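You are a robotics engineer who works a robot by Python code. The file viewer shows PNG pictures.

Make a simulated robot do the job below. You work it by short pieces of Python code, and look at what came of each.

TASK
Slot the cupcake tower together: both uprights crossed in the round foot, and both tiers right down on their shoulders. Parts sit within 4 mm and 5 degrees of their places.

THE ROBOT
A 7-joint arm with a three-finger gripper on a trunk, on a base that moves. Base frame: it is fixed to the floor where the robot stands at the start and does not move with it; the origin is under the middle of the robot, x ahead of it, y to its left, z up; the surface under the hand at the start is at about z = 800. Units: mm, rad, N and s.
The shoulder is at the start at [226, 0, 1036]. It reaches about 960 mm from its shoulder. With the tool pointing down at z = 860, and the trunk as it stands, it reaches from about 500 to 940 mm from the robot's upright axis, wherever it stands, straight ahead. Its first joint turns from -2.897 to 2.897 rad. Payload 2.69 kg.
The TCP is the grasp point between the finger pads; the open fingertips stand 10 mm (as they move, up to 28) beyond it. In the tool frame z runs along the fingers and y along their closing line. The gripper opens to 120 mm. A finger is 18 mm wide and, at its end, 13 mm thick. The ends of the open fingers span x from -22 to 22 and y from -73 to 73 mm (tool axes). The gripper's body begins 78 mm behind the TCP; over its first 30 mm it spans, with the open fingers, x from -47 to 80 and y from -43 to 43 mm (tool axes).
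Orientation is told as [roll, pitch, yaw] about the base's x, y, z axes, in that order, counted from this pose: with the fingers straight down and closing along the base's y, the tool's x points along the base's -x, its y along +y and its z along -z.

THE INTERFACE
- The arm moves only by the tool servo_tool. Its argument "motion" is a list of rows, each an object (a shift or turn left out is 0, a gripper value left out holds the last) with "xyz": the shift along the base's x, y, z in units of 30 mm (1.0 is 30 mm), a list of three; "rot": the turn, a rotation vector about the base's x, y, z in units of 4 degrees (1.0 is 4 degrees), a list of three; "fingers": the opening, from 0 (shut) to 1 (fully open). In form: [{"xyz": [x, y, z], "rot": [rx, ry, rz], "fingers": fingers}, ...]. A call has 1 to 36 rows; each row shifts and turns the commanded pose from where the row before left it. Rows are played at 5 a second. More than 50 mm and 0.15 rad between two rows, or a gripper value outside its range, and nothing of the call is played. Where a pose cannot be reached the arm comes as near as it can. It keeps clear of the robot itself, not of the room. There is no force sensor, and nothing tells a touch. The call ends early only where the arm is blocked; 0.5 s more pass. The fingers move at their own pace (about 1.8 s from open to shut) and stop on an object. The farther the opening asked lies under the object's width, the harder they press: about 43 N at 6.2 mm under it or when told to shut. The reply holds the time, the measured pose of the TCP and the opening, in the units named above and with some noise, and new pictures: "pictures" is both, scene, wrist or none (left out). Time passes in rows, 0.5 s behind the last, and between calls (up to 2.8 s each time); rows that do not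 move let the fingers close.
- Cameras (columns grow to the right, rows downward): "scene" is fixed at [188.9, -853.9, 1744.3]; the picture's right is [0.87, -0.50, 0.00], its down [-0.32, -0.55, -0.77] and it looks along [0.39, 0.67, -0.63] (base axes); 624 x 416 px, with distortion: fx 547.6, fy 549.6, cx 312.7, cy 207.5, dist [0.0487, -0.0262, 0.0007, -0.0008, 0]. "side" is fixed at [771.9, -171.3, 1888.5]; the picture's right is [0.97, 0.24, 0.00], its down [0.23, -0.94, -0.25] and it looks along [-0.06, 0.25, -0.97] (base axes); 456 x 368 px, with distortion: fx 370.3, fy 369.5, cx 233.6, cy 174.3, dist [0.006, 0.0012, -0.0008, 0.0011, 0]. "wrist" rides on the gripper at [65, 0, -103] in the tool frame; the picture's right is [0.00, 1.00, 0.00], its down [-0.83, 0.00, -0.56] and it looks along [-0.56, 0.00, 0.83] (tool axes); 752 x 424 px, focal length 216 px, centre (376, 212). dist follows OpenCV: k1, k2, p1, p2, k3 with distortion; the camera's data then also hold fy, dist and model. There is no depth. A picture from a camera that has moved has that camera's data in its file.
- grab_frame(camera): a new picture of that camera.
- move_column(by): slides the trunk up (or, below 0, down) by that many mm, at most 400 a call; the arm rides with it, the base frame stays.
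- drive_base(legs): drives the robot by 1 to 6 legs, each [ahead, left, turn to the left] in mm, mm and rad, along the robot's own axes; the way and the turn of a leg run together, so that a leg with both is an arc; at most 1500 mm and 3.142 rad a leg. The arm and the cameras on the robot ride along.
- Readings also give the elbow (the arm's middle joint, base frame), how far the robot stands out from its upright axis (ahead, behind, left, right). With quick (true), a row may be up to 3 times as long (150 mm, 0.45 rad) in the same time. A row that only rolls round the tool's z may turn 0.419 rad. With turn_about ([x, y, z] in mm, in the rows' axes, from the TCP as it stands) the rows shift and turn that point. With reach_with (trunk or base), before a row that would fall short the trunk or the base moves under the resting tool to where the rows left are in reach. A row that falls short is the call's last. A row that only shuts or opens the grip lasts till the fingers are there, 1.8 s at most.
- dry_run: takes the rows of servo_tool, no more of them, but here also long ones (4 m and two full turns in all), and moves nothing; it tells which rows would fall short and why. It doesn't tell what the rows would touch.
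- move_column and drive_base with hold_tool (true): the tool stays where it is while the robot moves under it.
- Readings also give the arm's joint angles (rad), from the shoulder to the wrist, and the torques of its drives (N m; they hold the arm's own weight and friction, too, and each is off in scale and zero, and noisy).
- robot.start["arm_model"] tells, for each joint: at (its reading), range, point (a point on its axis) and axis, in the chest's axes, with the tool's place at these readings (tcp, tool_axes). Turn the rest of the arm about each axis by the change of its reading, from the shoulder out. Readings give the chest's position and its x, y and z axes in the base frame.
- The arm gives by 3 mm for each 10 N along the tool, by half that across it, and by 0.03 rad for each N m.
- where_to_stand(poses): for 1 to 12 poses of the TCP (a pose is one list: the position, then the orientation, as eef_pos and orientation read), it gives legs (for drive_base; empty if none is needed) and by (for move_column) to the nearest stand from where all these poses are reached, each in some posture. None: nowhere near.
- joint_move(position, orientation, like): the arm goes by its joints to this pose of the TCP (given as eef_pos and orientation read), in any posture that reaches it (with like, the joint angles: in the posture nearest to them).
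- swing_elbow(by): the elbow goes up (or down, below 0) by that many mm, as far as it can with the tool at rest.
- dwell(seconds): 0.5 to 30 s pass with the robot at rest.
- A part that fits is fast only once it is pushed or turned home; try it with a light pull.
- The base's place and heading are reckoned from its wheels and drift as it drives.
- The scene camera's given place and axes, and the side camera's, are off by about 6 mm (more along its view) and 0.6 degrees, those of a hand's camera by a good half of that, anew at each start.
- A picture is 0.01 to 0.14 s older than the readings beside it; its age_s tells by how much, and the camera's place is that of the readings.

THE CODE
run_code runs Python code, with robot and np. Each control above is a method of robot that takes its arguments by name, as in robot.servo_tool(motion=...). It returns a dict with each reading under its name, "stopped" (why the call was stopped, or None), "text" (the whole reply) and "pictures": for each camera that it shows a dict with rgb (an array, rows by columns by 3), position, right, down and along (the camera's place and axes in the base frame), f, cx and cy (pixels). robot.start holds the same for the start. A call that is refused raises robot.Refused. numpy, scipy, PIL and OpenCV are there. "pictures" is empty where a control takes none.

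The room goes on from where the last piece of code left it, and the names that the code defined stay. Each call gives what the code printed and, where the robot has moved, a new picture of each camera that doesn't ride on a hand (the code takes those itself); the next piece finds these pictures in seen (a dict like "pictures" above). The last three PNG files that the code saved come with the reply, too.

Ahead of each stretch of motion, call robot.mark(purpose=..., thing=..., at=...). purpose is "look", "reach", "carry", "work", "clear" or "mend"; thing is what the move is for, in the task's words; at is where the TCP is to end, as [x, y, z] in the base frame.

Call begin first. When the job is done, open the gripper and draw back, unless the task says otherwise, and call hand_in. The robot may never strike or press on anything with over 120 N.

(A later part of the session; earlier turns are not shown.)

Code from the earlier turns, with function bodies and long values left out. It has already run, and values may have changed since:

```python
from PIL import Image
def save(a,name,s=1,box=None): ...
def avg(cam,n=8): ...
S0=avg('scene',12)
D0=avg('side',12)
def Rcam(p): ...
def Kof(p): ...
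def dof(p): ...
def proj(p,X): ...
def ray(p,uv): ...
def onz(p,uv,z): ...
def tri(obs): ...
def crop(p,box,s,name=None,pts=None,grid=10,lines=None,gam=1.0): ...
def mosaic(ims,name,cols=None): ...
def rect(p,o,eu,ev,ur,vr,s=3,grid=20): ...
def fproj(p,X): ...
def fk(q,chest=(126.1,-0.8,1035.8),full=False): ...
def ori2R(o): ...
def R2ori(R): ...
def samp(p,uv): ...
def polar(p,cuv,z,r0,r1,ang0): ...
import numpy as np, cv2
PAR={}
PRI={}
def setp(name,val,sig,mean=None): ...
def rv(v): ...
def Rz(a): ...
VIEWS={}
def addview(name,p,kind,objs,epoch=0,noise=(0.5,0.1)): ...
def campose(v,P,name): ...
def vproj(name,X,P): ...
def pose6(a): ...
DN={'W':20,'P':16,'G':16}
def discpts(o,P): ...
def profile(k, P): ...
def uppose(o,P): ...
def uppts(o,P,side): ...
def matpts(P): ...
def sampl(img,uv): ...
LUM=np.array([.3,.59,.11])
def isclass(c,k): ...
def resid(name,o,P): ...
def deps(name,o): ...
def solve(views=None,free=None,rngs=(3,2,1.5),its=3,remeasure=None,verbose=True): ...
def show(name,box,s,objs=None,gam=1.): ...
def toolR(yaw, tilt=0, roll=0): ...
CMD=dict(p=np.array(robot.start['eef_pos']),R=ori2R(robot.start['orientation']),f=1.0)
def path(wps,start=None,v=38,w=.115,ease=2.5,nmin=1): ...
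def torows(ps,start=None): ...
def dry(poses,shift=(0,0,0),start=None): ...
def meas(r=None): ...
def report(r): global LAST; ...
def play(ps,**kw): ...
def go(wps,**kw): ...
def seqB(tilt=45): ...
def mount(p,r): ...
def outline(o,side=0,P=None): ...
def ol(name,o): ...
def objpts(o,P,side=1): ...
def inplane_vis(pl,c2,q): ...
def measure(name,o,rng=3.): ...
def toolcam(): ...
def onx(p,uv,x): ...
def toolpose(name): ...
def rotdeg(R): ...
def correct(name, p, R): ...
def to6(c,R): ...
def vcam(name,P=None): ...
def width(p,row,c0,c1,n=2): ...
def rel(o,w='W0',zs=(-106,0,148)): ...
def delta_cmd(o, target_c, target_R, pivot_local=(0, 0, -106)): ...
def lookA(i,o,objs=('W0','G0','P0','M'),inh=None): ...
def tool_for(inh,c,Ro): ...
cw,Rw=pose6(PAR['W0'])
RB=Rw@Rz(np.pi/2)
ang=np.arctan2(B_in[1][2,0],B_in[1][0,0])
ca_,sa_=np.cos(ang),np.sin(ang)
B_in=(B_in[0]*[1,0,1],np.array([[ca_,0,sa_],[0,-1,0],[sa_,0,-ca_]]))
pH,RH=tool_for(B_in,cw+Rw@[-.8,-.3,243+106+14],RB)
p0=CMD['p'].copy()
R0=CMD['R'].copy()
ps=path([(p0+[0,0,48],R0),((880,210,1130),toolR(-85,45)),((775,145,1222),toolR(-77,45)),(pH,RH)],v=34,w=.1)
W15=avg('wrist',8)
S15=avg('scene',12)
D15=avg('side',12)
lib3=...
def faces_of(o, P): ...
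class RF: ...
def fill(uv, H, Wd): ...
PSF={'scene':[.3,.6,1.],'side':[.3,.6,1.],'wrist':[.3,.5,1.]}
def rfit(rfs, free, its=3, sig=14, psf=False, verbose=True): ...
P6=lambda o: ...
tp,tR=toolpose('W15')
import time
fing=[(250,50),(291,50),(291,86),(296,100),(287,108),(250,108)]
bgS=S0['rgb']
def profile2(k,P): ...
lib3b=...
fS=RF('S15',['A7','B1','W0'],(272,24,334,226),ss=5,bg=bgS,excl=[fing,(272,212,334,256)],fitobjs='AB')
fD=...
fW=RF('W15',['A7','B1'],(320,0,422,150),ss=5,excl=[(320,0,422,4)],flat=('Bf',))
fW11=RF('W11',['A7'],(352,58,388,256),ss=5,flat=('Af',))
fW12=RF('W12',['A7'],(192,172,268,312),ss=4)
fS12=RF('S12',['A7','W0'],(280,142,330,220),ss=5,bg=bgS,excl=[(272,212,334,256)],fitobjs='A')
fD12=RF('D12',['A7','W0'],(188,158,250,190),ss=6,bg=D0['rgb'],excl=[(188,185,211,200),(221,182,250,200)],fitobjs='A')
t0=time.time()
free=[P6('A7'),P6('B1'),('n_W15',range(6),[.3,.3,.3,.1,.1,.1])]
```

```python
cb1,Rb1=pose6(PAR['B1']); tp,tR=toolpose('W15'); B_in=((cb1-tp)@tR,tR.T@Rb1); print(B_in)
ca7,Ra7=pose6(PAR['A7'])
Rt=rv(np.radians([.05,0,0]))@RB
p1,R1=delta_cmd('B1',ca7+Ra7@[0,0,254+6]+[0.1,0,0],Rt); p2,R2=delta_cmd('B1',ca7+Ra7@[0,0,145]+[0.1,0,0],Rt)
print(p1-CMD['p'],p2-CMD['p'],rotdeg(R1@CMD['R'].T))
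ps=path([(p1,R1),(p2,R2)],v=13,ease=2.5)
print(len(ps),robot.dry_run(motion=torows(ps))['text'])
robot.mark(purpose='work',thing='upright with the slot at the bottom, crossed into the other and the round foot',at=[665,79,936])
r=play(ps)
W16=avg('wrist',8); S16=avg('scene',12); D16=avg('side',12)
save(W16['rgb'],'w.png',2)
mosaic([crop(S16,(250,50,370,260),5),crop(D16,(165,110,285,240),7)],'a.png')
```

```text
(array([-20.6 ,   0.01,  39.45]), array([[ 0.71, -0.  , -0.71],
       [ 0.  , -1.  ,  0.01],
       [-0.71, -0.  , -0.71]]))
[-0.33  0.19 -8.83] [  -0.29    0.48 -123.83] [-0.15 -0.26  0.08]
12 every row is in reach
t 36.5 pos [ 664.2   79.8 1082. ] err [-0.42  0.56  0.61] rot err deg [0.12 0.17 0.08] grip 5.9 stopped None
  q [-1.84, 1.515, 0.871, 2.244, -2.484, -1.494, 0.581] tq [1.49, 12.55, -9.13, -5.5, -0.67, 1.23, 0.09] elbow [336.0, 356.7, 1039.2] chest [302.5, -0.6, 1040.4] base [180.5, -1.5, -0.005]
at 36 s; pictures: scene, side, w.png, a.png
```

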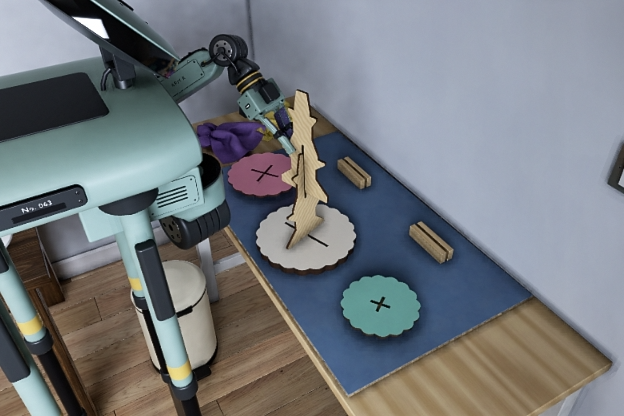

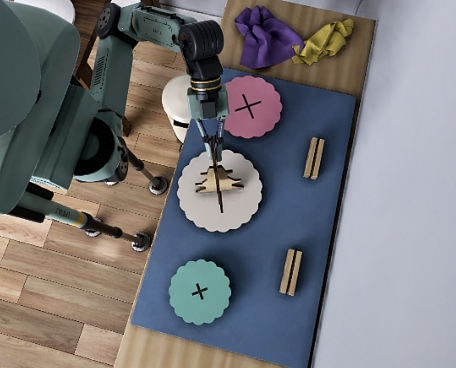

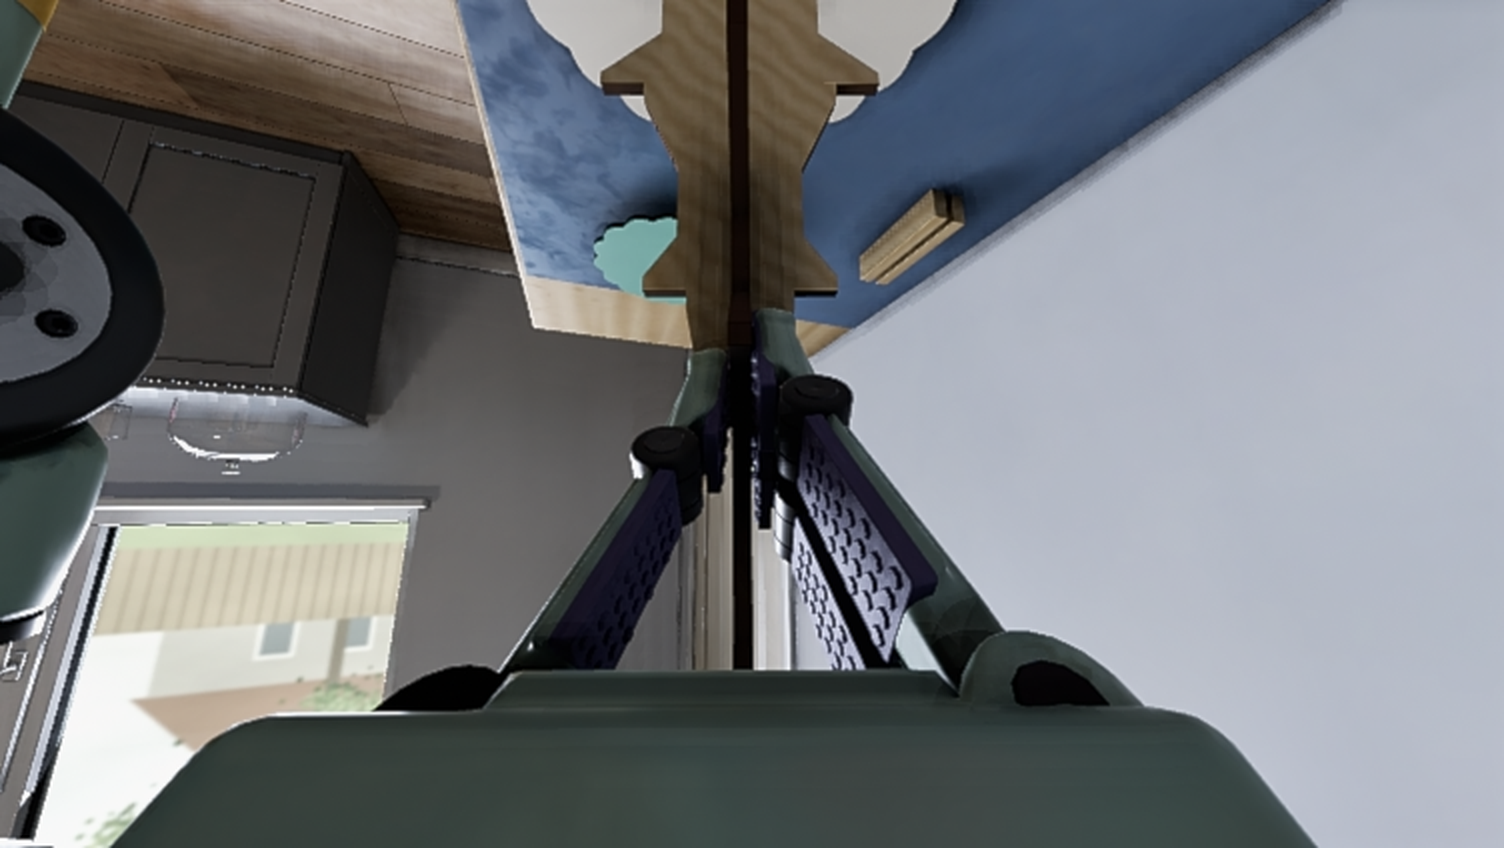

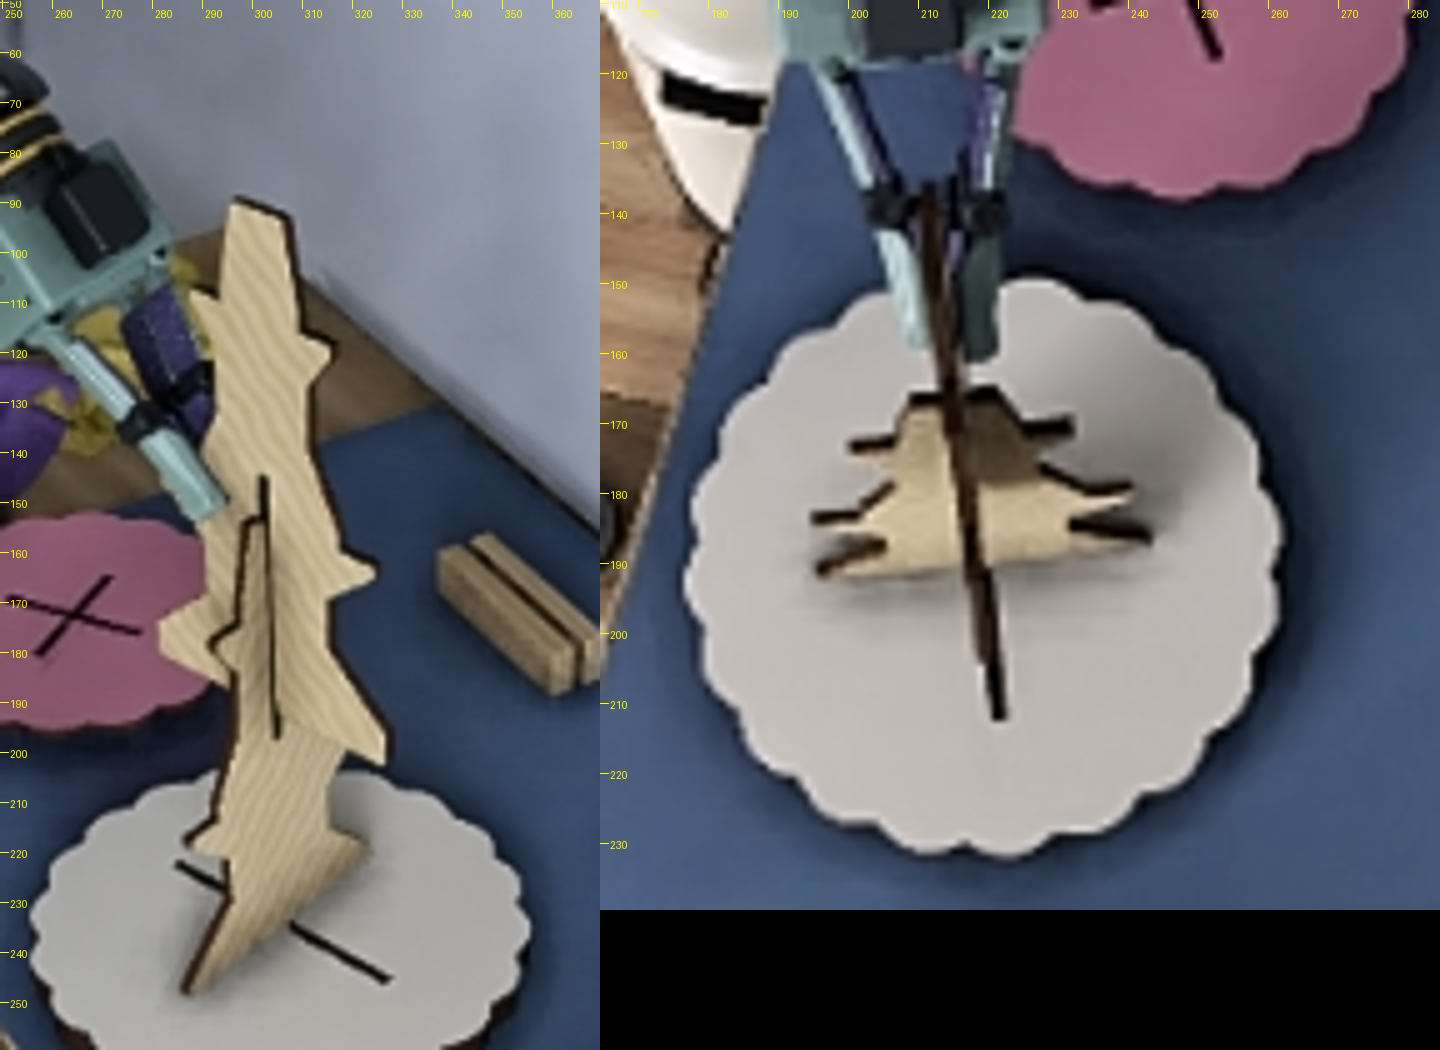

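```python
def fitB(i,W,S,D,oa,ob,ga,exS=(),exD=(),useW=True,wbox=(296,0,446,152)):
    n='W%d'%i; addview(n,W,'wrist',[]); addview('S%d'%i,S,'scene',[]); addview('D%d'%i,D,'side',[])
    PAR['n_'+n][:]=PAR['n_W15']; PRI['n_'+n][0][:]=PAR['n_W15']; PRI['n_'+n][1][:]=[1,1,1,.12,.12,.12]
    tp,tR=toolpose(n); setp(ob,to6(tp+tR@B_in[0],tR@B_in[1]),[2,2,2,.5,.5,.5]); setp(oa,ga,[2,2,.3,.3,1,1])
    def fm(view):
        out=[]
        for y0,y1 in ((-17,-2),(2,17)):
            X=np.array([[x,y,z] for x in (-24,24) for y in (y0,y1) for z in (-25,30)]+[[x,y,-90] for x in (-35,35) for y in (-45,45)])
            uv=vproj(view,tp+X@tR.T,PAR); out.append(cv2.convexHull(uv.astype(np.float32))[:,0])
        return out
    zt=vproj('S%d'%i,(PAR[ob][:3]+[0,0,165])[None],PAR)[0,1]
    fS=RF('S%d'%i,[oa,ob,'W0'],(272,int(zt),334,226),ss=5,bg=bgS,excl=fm('S%d'%i)[:1]+[(272,212,334,256)]+list(exS),fitobjs='AB')
    fD=RF('D%d'%i,[oa,ob,'W0'],(188,150,250,216),ss=6,bg=D0['rgb'],excl=fm('D%d'%i)+[(188,185,211,200),(223,182,250,200)]+list(exD),fitobjs='AB',flat=('Bf',))
    fW=RF(n,[oa,ob,'W0'],wbox,ss=4,excl=[(280,0,460,4)],flat=('Bf',),fitobjs='AB')
    rfit([fS,fD,fW],[P6(oa),P6(ob),('n_'+n,range(6),[.3,.3,.3,.1,.1,.1])],its=3)
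    rel(oa,zs=(-106,22,148)); rel(ob,zs=(-106,22,148))
    tp,tR=toolpose(n); c,Ro=pose6(PAR[ob]); print('tool err',tp-CMD['p'],rotdeg(tR@CMD['R'].T),'B in hand',(c-tp)@tR,rotdeg(tR.T@Ro@B_in[1].T))
    return fS,fD,fW
PSF={'scene':[.32,.43,1.],'side':[.32,.47,1.],'wrist':[.35,.3,1.]}
fS,fD,fW=fitB(16,W16,S16,D16,'A8','B2',PAR['A7'])
mosaic(fS.pic(6),'a.png'); mosaic(fD.pic(6)+fW.pic(4),'b.png',3)
```

```text
S16:2.5 D16:3.0 W16:3.1 last step 0.33
A8 [679.06  39.07 924.    19.82   0.03  -0.04] +- [0.04 0.05 0.07 0.04 0.03 0.02]
B2 [ 679.97   39.08 1069.6   110.09    0.05    0.18] +- [0.02 0.05 0.06 0.03 0.03 0.02]
n_W16 [ 0.34 -0.27  1.43  0.04  0.01  0.29] +- [0.06 0.07 0.1  0.02 0.02 0.02]
A8 z -106 [[-68.92, 0.07, -11.11], [-0.92, 0.04, -11.06], [67.08, 0.0, -11.0]]
A8 z 22 [[-1.02, 0.02, 116.94]]
A8 z 148 [[-1.12, -0.0, 242.94]]
B2 z -106 [[-0.13, -68.08, 134.42], [-0.41, -0.08, 134.54], [-0.7, 67.92, 134.67]]
B2 z 22 [[-0.06, -0.32, 262.54]]
B2 z 148 [[0.29, -0.55, 388.54]]
tool err [0.39 0.54 1.32] [0.21 0.07 0.35] B in hand [-21.43  -0.12  39.91] [ 0.16 -0.12  0.09]
at 36 s; pictures: a.png, b.png
```

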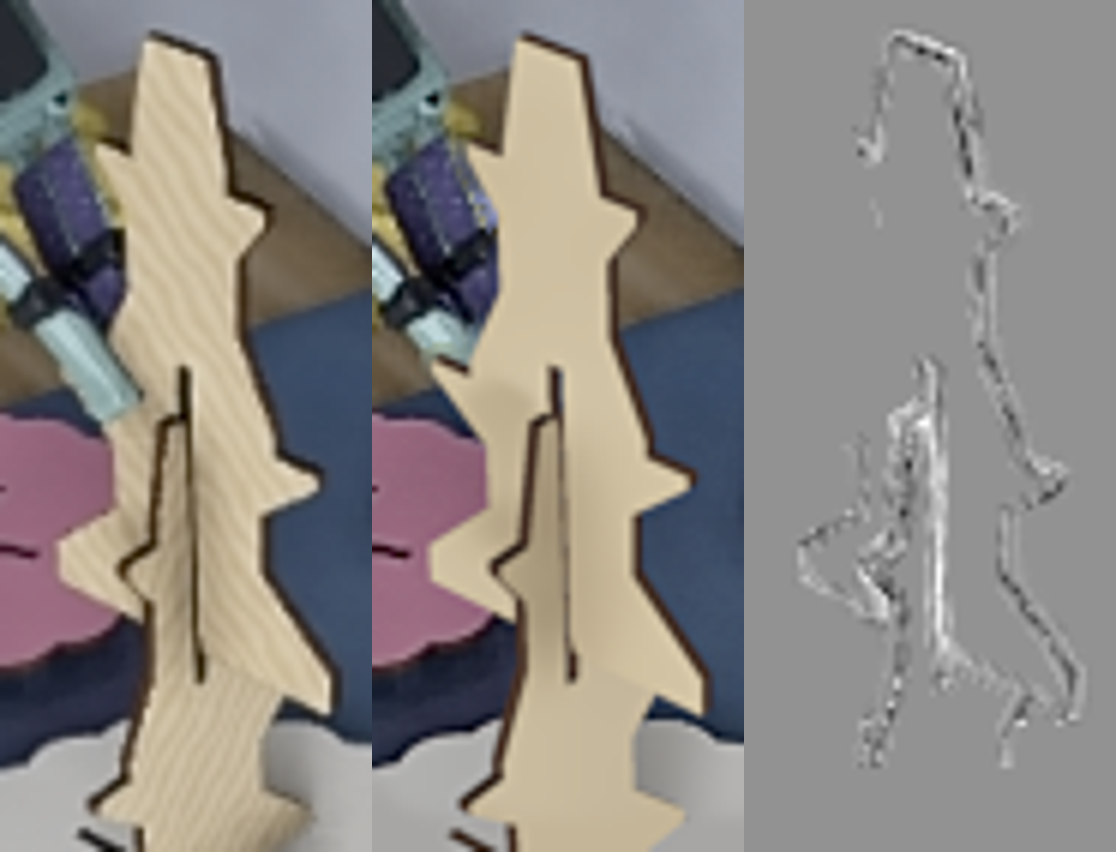

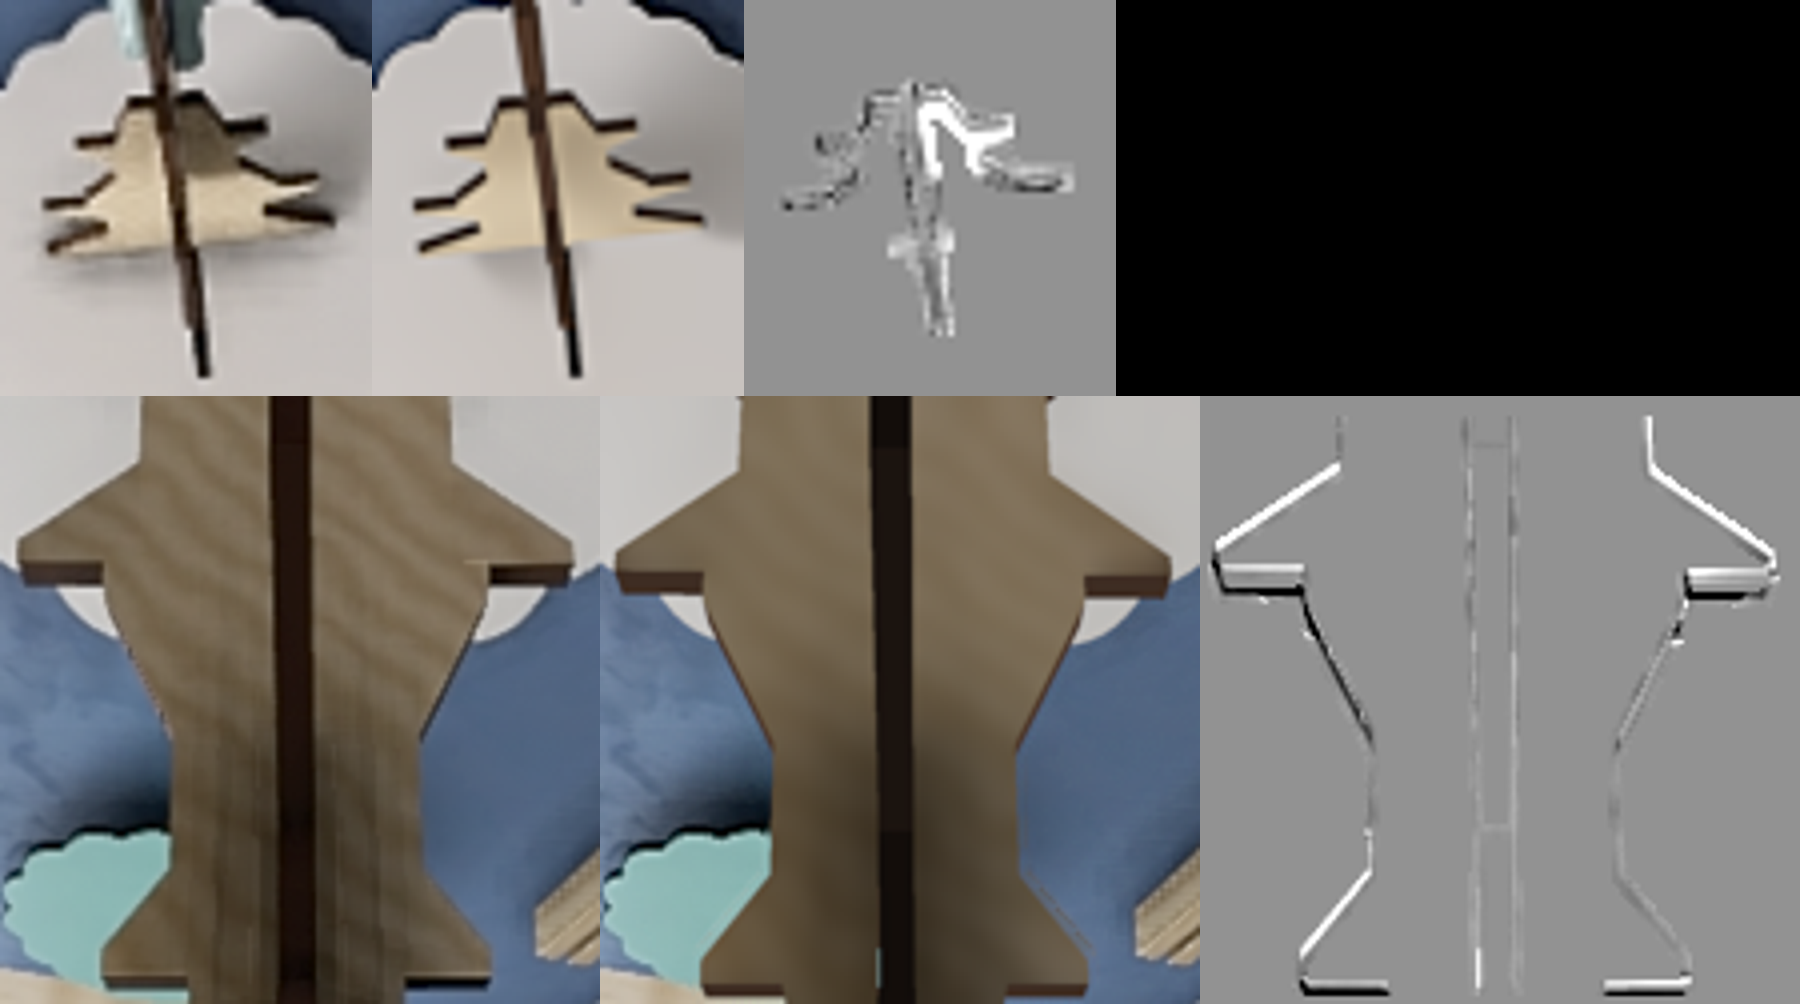

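```python
lib3b=lib3b.replace("def rfit(rfs,free,its=3,sig=14,psf=False,verbose=True):","def rfit(rfs,free,its=3,sig=14,psf=False,verbose=True,rob=12):").replace("(1+(r/12)**2)","(1+(r/rob)**2)")
exec(lib3b); open('lib3.py','w').write(lib3b); PSF={'scene':[.32,.43,1.],'side':[.32,.47,1.],'wrist':[.35,.3,1.]}
N6=lambda n:('n_'+n,range(6),[.3,.3,.3,.1,.1,.1])
rfit([fW],[('n_W16',range(6),[.8,.8,.8,.25,.25,.25])],its=4,rob=60)
rfit([fS,fD,fW],[P6('A8'),P6('B2'),N6('W16')],its=4,rob=20)
rel('A8',zs=(-106,22,148)); rel('B2',zs=(-106,22,148))
tp,tR=toolpose('W16'); c,Ro=pose6(PAR['B2']); print('tool err',tp-CMD['p'],rotdeg(tR@CMD['R'].T),'B in hand',(c-tp)@tR,rotdeg(tR.T@Ro@B_in[1].T))
mosaic(fW.pic(4),'b.png',3)
```

```text
W16:2.5 last step 0.14
n_W16 [ 0.71 -0.18  2.19 -0.23 -0.1   0.06] +- [0.04 0.04 0.04 0.01 0.01 0.01]
S16:2.5 D16:3.0 W16:2.4 last step 0.2
A8 [679.22  39.5  923.6   19.88   0.09  -0.13] +- [0.03 0.04 0.06 0.02 0.02 0.02]
B2 [ 680.11   38.82 1069.94  109.97    0.05    0.15] +- [0.02 0.04 0.05 0.02 0.02 0.01]
n_W16 [ 1.14 -0.18  1.55 -0.19 -0.1  -0.05] +- [0.05 0.05 0.06 0.01 0.02 0.02]
A8 z -106 [[-68.42, 0.4, -11.64], [-0.42, 0.44, -11.46], [67.58, 0.47, -11.28]]
A8 z 22 [[-0.76, 0.36, 116.54]]
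A8 z 148 [[-1.09, 0.28, 242.54]]
B2 z -106 [[-0.18, -68.4, 134.78], [-0.32, -0.4, 134.89], [-0.45, 67.6, 135.0]]
B2 z 22 [[-0.02, -0.6, 262.89]]
B2 z 148 [[0.27, -0.81, 388.89]]
tool err [0.58 0.3  1.96] [-0.03 -0.03  0.01] B in hand [-21.05   0.08  40.22] [-0.    0.12 -0.05]
at 36 s; pictures: b.png
```

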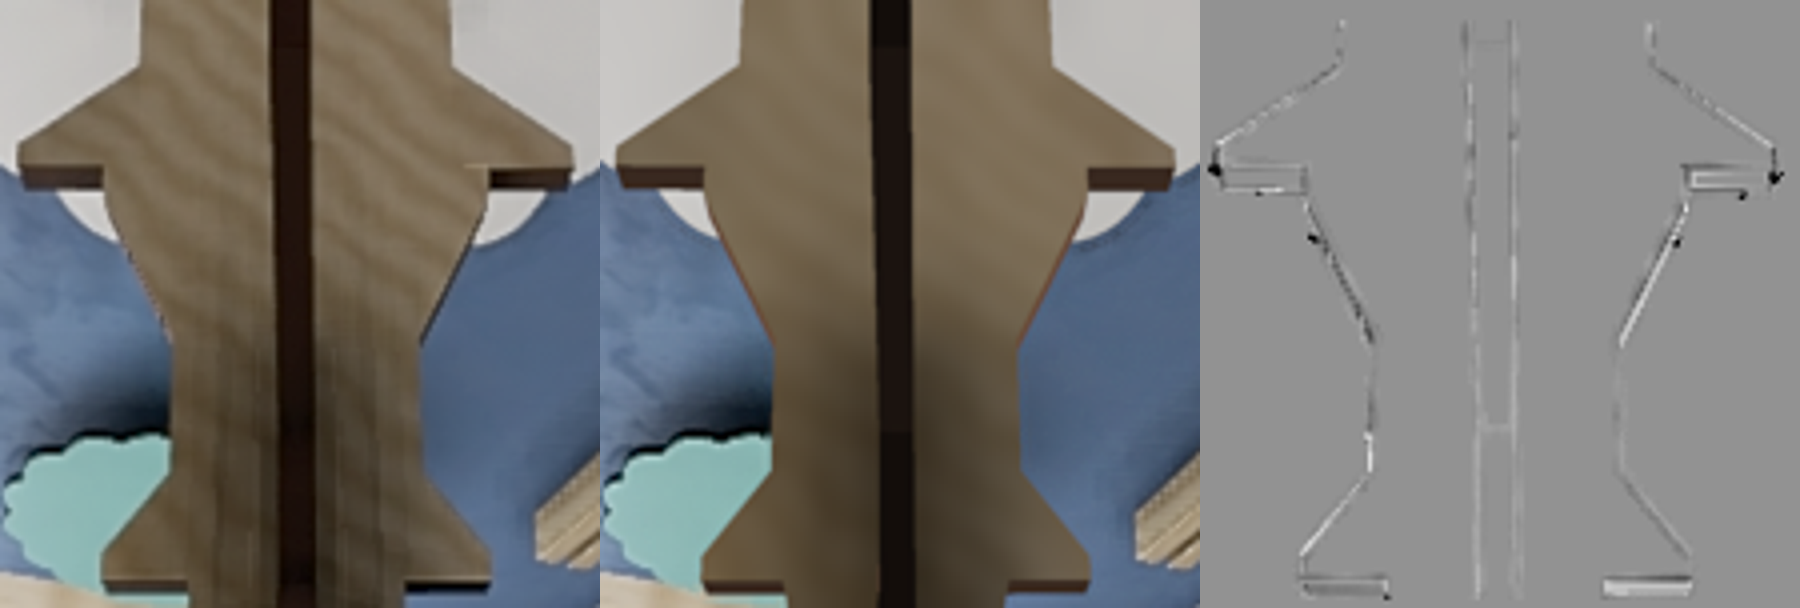

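```python
d=Rw@[-.55,.65,0]
r=play([(CMD['p']+d*a+[0,0,-z],CMD['R'],0.) for a,z in ((.5,4),(1,10),(1,16),(1,21),(1,26),(1,31))])
W17=avg('wrist',4); print(W17['position']-W16['position'])
```

```text
t 37.9 pos [ 664.9   80.5 1050.2] err [ 1.02  0.84 -0.19] rot err deg [-0.04 -0.06  0.3 ] grip 5.9 stopped None
  q [-1.866, 1.457, 0.93, 2.297, -2.428, -1.48, 0.602] tq [1.33, 13.42, -8.92, -5.0, -0.78, 1.2, 0.04] elbow [326.6, 351.4, 1021.4] chest [302.5, -0.6, 1040.4] base [180.5, -1.5, -0.005]
[  0.7  -0.1 -31.4]
at 38 s; pictures: scene, side
```

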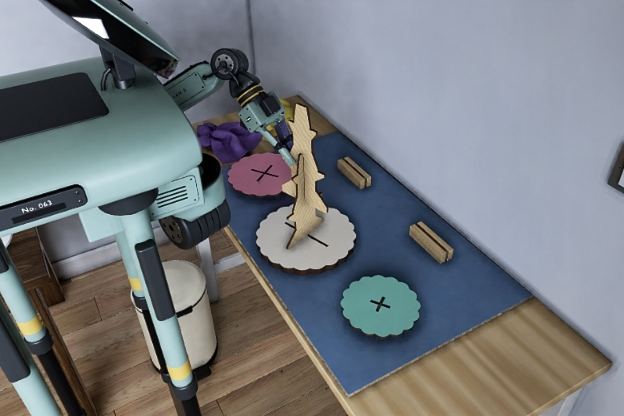

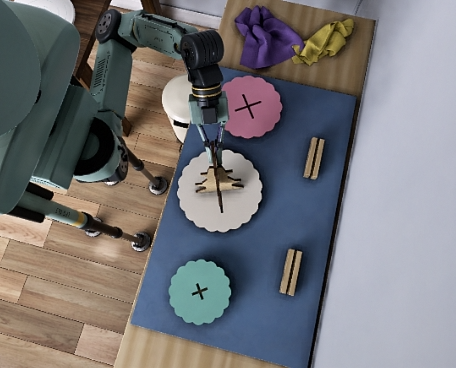

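```python
r=go([(CMD['p']+[0,0,-98.5],)],v=12,ease=2.5)
W18=avg('wrist',8); S18=avg('scene',12); D18=avg('side',12)
save(W18['rgb'],'w.png',2)
mosaic([crop(S18,(250,100,370,270),6),crop(D18,(165,110,285,240),7)],'a.png')
```

```text
t 40.4 pos [663.6  79.8 950.8] err [-0.28  0.14 -1.09] rot err deg [ 0.07 -0.02  0.13] grip 5.9 stopped None
  q [-1.957, 1.286, 1.169, 2.416, -2.206, -1.452, 0.695] tq [1.51, 11.77, -8.92, -2.7, -0.79, 1.08, 0.11] elbow [299.2, 335.0, 944.6] chest [303.5, -0.7, 1036.6] base [180.5, -1.5, -0.005]
at 40 s; pictures: scene, side, w.png, a.png
```

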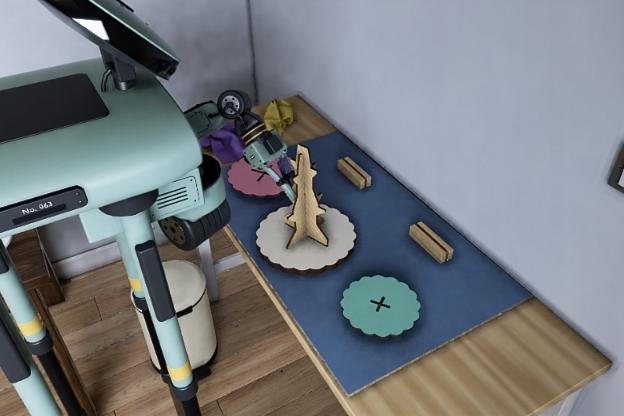

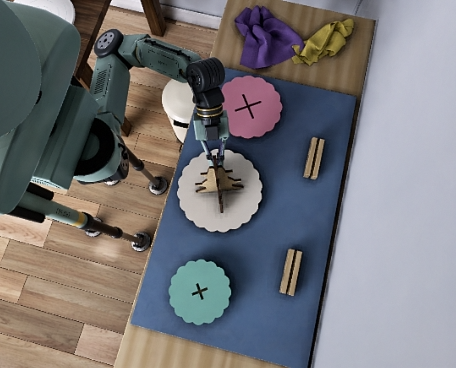

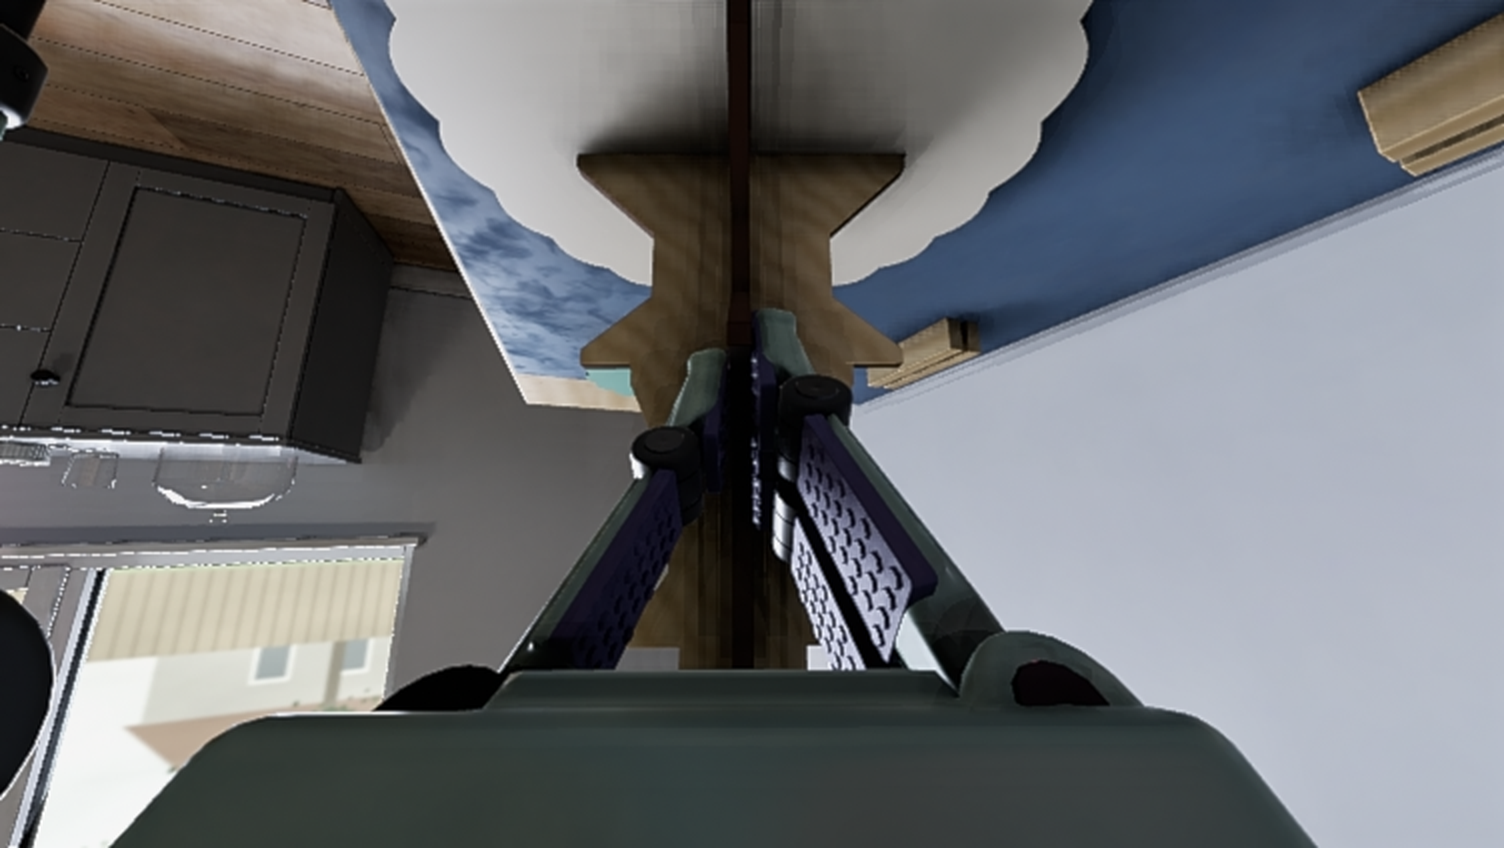

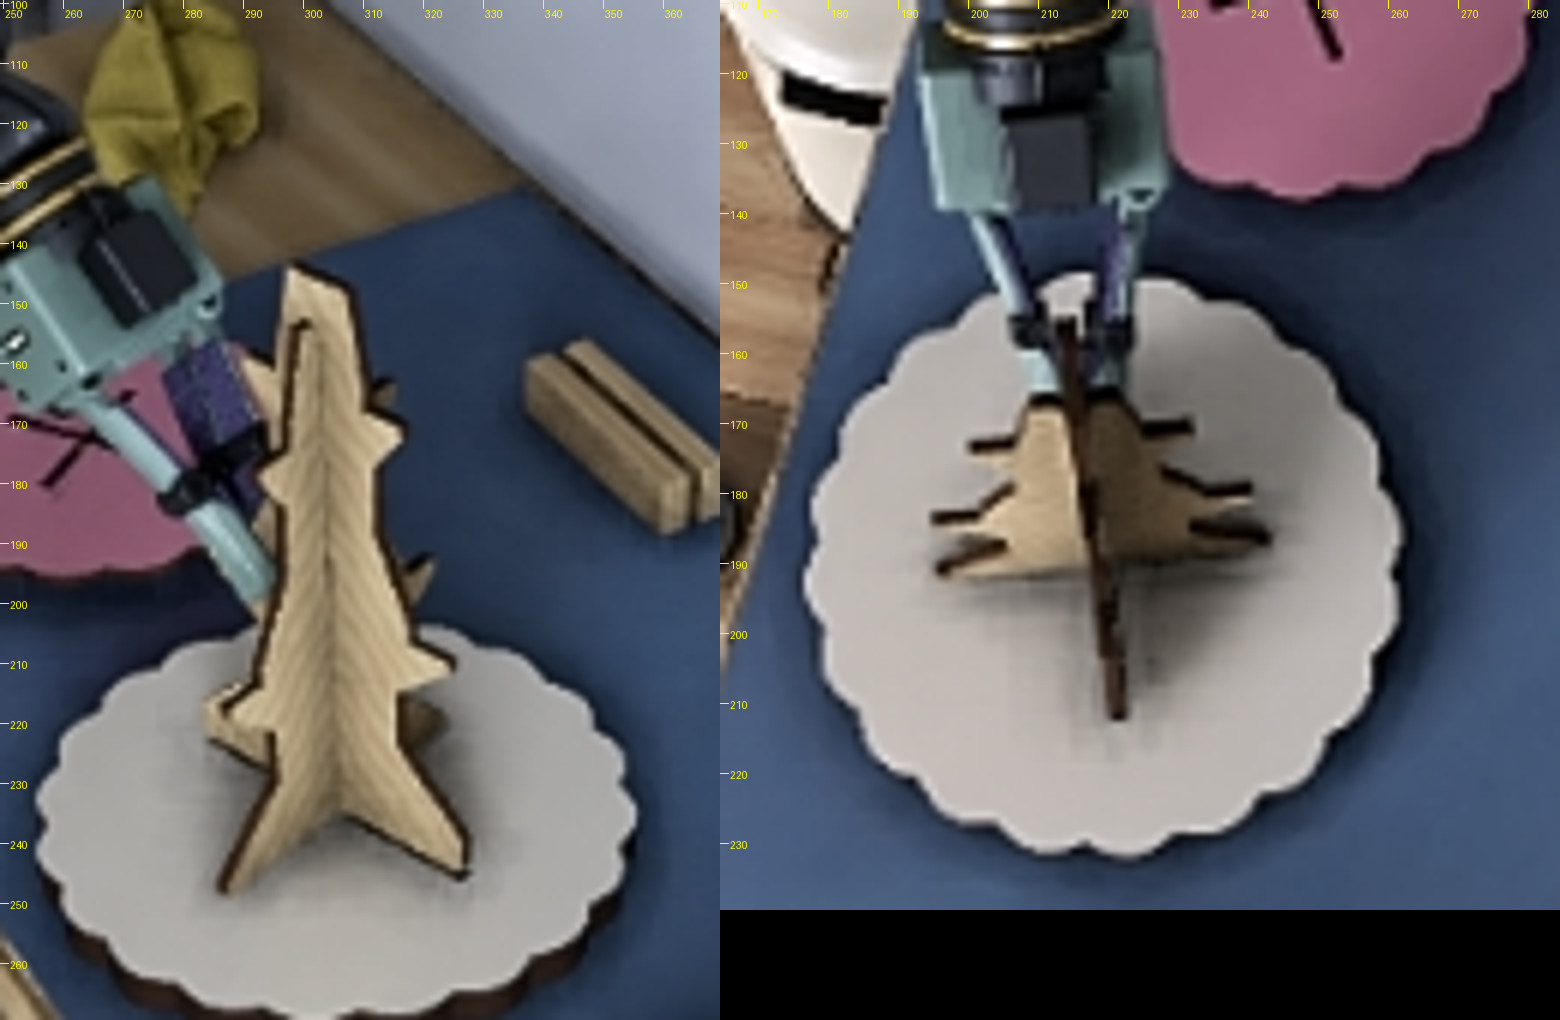

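```python
addview('W18',W18,'wrist',['W0']); VIEWS['W18']['excl']=[(285,0,460,200)]
addview('S18',S18,'scene',['W2']); addview('D18',D18,'side',['W2']); setp('W2',PAR['W0'],[2,2,.1,1,.02,.02])
VIEWS['S18']['excl']=[(280,190,332,252)]; VIEWS['D18']['excl']=[(190,140,246,216)]
solve(views=['S18','D18'],free=['W2'],rngs=(2,1.5)); print(PAR['W0'])
PRI['n_W18'][1][:]=[1,1,1,.12,.12,.12]
solve(views=['W18'],free=['n_W18'],rngs=(4,2,1.5))
tp,tR=toolpose('W18'); print('tool err',tp-CMD['p'],rotdeg(tR@CMD['R'].T))
B_in2=(np.array([-20.8,0,39.8]),B_in[1])
setp('B3',to6(tp+tR@B_in2[0],tR@B_in2[1]),[1,1,1,.3,.3,.3]); setp('A9',PAR['A8'],[2,2,.3,.3,1,1]); rel('B3')
fS=RF('S18',['A9','B3','W0'],(276,138,334,252),ss=5,bg=bgS,excl=[(270,156,292,203),(300,232,316,252),(315,214,330,226)],fitobjs='AB')
fD=RF('D18',['A9','B3','W0'],(188,150,250,218),ss=6,bg=D0['rgb'],excl=[(188,140,250,165),(188,185,216,200),(220,172,250,200)],fitobjs='AB',flat=('Bf',))
fW=RF('W18',['A9','B3','W0'],(280,0,460,192),ss=3,excl=[(280,0,460,4),(280,60,362,82),(378,60,460,82),(338,150,412,200)],flat=('Bf',),fitobjs='AB')
PRI['n_W18'][0][:]=PAR['n_W18']; PRI['n_W18'][1][:]=[.15,.3,.3,.04,.04,.04]
rfit([fS,fD,fW],[P6('A9'),P6('B3'),N6('W18')],its=3,rob=40,verbose=False)
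rfit([fS,fD,fW],[P6('A9'),P6('B3'),N6('W18')],its=2,rob=15)
rel('A9',zs=(-106,148)); rel('B3',zs=(-106,148))
cw,Rw=pose6(PAR['W0'])
sl=[vproj('W18',cw+np.array([[s,69,0],[s,3,0]])@Rw.T,PAR) for s in (-3.3,3.3)]
mosaic(fS.pic(6)+[crop(W18,(345,0,395,100),7,gam=.5,lines=sl)],'a.png'); mosaic(fW.pic(3),'b.png',3)
```

```text
S18 W2:179/0.10
D18 W2:165/0.11
W2 [680.03  39.43 829.04  19.89   0.    -0.01] +- [0.11 0.13 0.09 0.13 0.02 0.02]
[680.01  39.4  829.06  19.85   0.    -0.01]
W18 W0:76/0.09
n_W18 [-0.6   0.52  1.44 -0.02  0.03  0.  ] +- [0.35 0.23 0.21 0.07 0.05 0.06]
tool err [ 1.15 -0.86  0.49] [0.14 0.03 0.01]
B3 z -106 [[-0.68, -68.43, 3.73], [-0.77, -0.43, 3.91], [-0.86, 67.57, 4.08]]
B3 z 0 [[-0.58, -0.7, 109.91]]
B3 z 148 [[-0.32, -1.07, 257.9]]
S18:3.4 D18:3.4 W18:2.0 last step 0.13
A9 [679.15  39.28 922.94  19.55  -0.09   0.02] +- [0.03 0.04 0.06 0.05 0.02 0.02]
B3 [679.67  37.68 939.63 109.96  -0.1    0.13] +- [0.03 0.06 0.07 0.03 0.03 0.02]
n_W18 [-0.61  0.13  1.44  0.02  0.17  0.01] +- [0.05 0.05 0.08 0.02 0.01 0.02]
A9 z -106 [[-68.95, 0.4, -12.04], [-0.95, 0.03, -12.11], [67.05, -0.33, -12.18]]
A9 z 148 [[-0.69, 0.4, 241.89]]
B3 z -106 [[-1.05, -69.59, 4.63], [-1.18, -1.59, 4.57], [-1.31, 66.41, 4.51]]
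B3 z 148 [[-0.48, -1.36, 258.57]]
at 40 s; pictures: a.png, b.png
```

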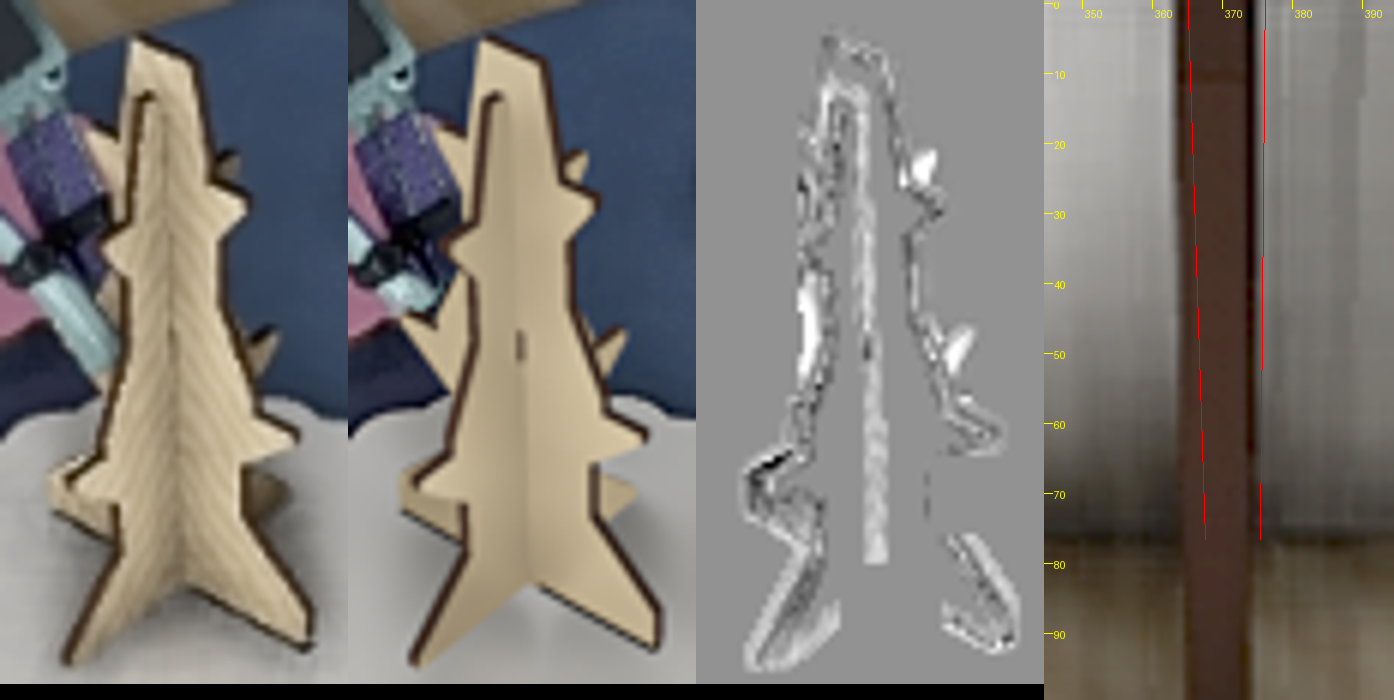

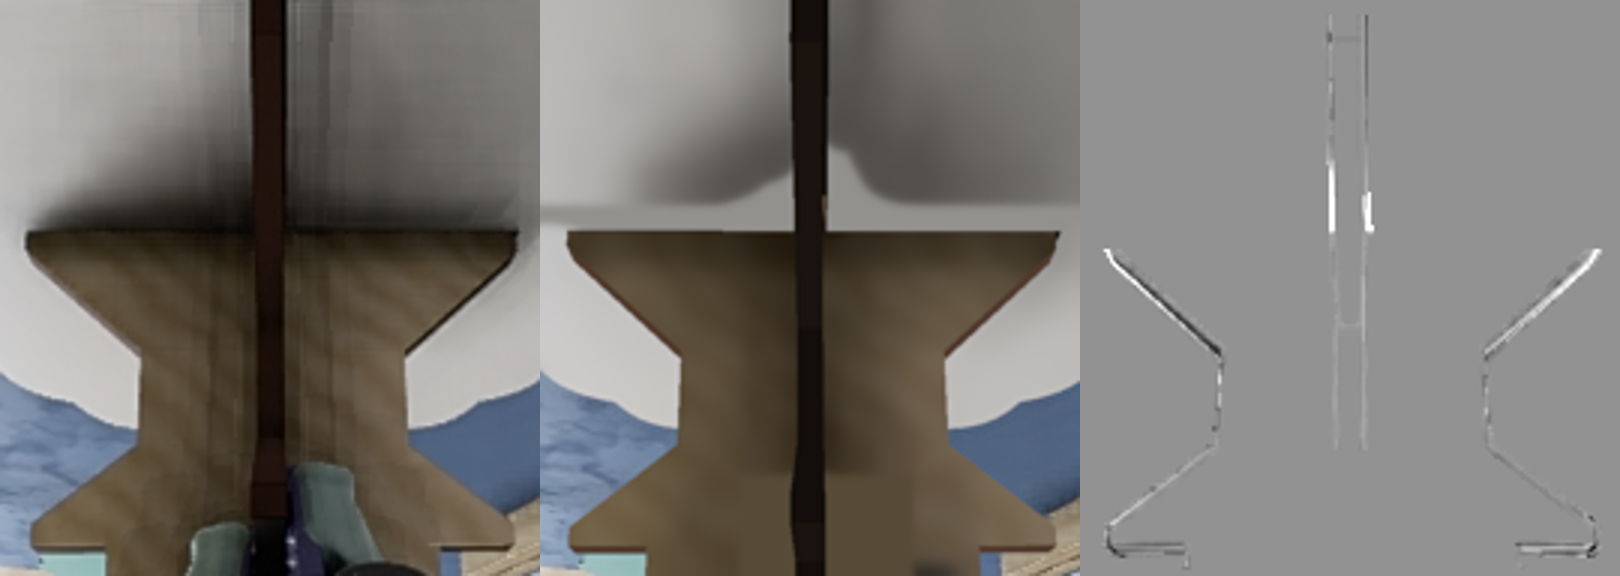

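```python
d=Rw@[.95,.4,0]
r=play([(CMD['p']+d*a+[0,0,-z],CMD['R'],0.) for a,z in ((.6,1),(1,2.2))])
def lookB(i):
    W=avg('wrist',6); n='W%d'%i; addview(n,W,'wrist',['W0']); VIEWS[n]['excl']=[(285,0,460,200)]; PRI['n_'+n][1][:]=[1,1,1,.12,.12,.12]
    solve(views=[n],free=['n_'+n],rngs=(4,2,1.5))
    tp,tR=toolpose(n); print('tool err',tp-CMD['p'],rotdeg(tR@CMD['R'].T))
    setp('Bx',to6(tp+tR@B_in2[0],tR@B_in2[1]),[1,1,1,.3,.3,.3]); rel('Bx',zs=(-106,148))
    sl=[vproj(n,cw+np.array([[s,69,0],[s,3,0]])@Rw.T,PAR) for s in (-3.3,3.3)]
    mosaic([crop(W,(345,0,395,100),8,gam=.5,lines=sl),crop(W,(345,0,395,100),8,gam=.5),crop(avg('scene',6),(275,195,335,260),12)],'a.png'); return W
W19=lookB(19)
```

```text
t 41.1 pos [663.7  79.8 948.5] err [-0.94 -0.56 -1.19] rot err deg [ 0.   -0.    0.09] grip 5.9 stopped None
  q [-1.96, 1.278, 1.178, 2.414, -2.199, -1.456, 0.702] tq [2.24, 12.22, -9.61, -3.3, -0.82, 1.04, 0.09] elbow [299.5, 333.6, 946.2] chest [303.5, -0.7, 1036.6] base [180.5, -1.5, -0.005]
W19 W0:76/0.10
n_W19 [ 0.13  0.1   0.71  0.05 -0.05  0.01] +- [0.34 0.22 0.21 0.07 0.05 0.06]
tool err [ 0.38 -0.14  0.1 ] [ 0.02 -0.01 -0.02]
Bx z -106 [[-0.28, -67.34, 1.38], [-0.33, 0.66, 1.41], [-0.39, 68.66, 1.43]]
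Bx z 148 [[0.14, 0.55, 255.41]]
at 41 s; pictures: scene, side, a.png
```

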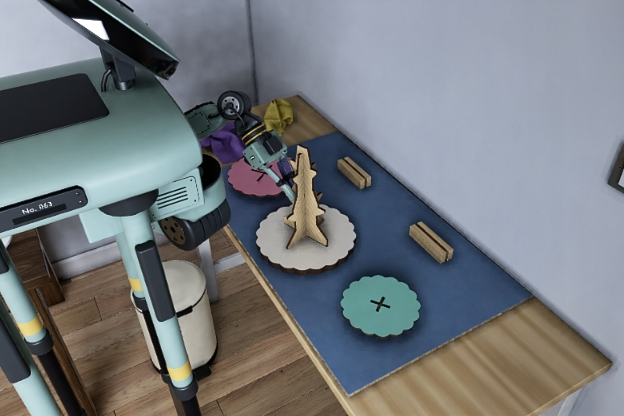

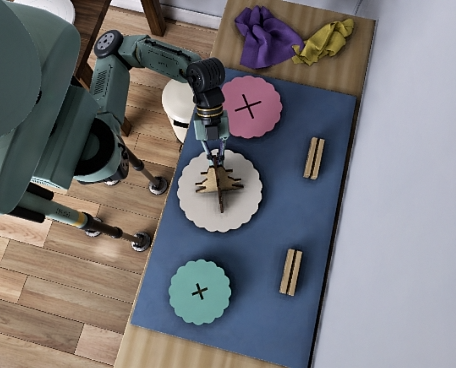

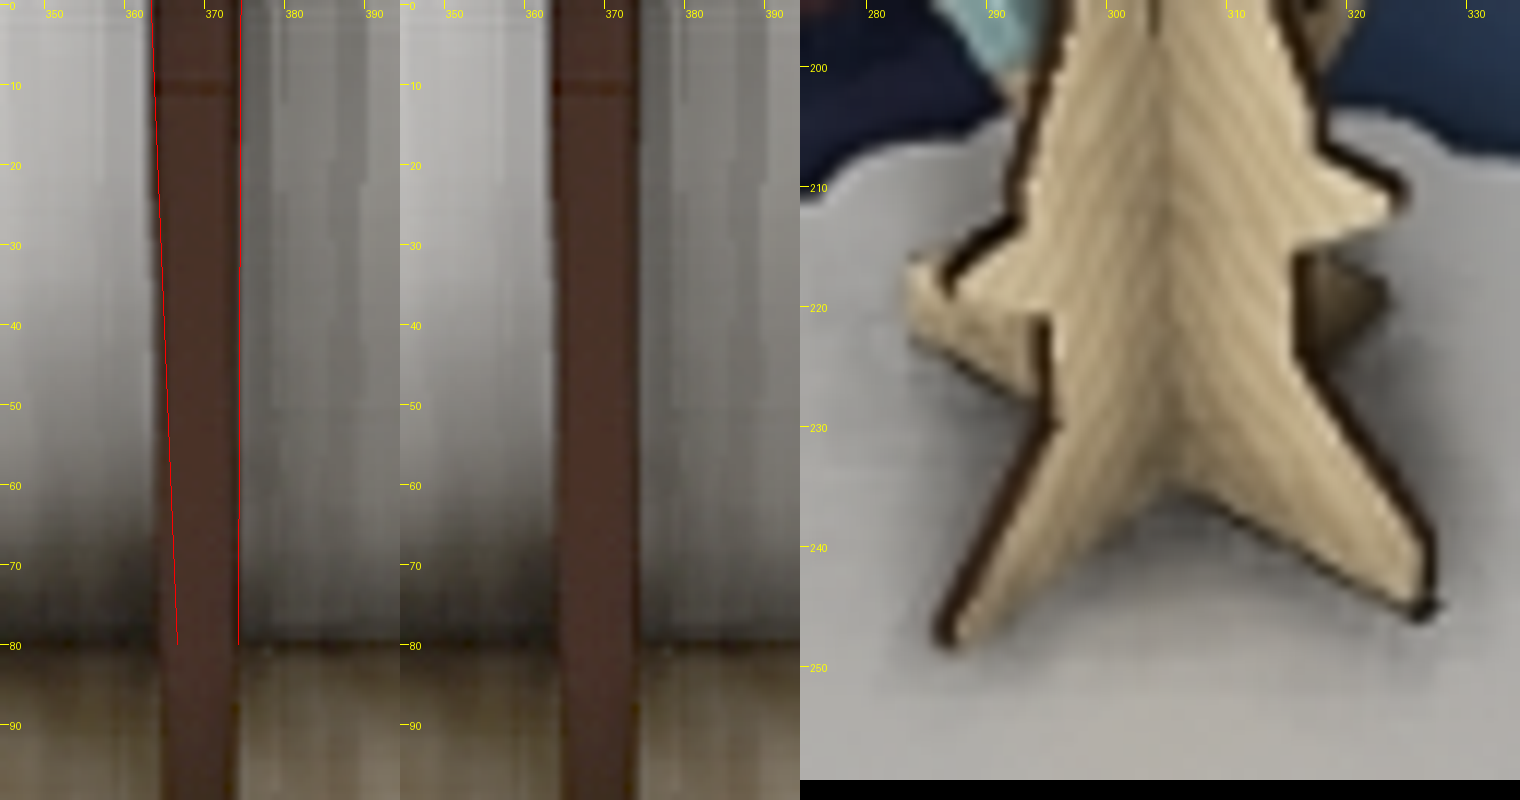

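```python
d=Rw@[.15,-.2,0]
r=play([(CMD['p']+d+[0,0,-z],CMD['R'],0.) for z in (2,5,8)])
W20=lookB(20)
```

```text
t 42.1 pos [665.3  80.5 942.1] err [0.45 0.28 0.41] rot err deg [ 0.   -0.    0.09] grip 5.9 stopped None
  q [-1.969, 1.274, 1.201, 2.417, -2.185, -1.449, 0.714] tq [1.17, 11.7, -8.83, -3.01, -0.74, 0.99, 0.14] elbow [300.1, 330.9, 943.8] chest [303.5, -0.8, 1036.9] base [180.5, -1.5, -0.005]
W20 W0:79/0.11
n_W20 [ 0.52 -0.17  0.68  0.08 -0.09 -0.05] +- [0.3  0.2  0.19 0.06 0.05 0.06]
tool err [ 0.91 -0.12  1.34] [0.09 0.01 0.02]
Bx z -106 [[0.46, -67.56, -5.52], [0.37, 0.44, -5.41], [0.27, 68.44, -5.3]]
Bx z 148 [[0.81, 0.03, 248.59]]
at 42 s; pictures: scene, side, a.png
```

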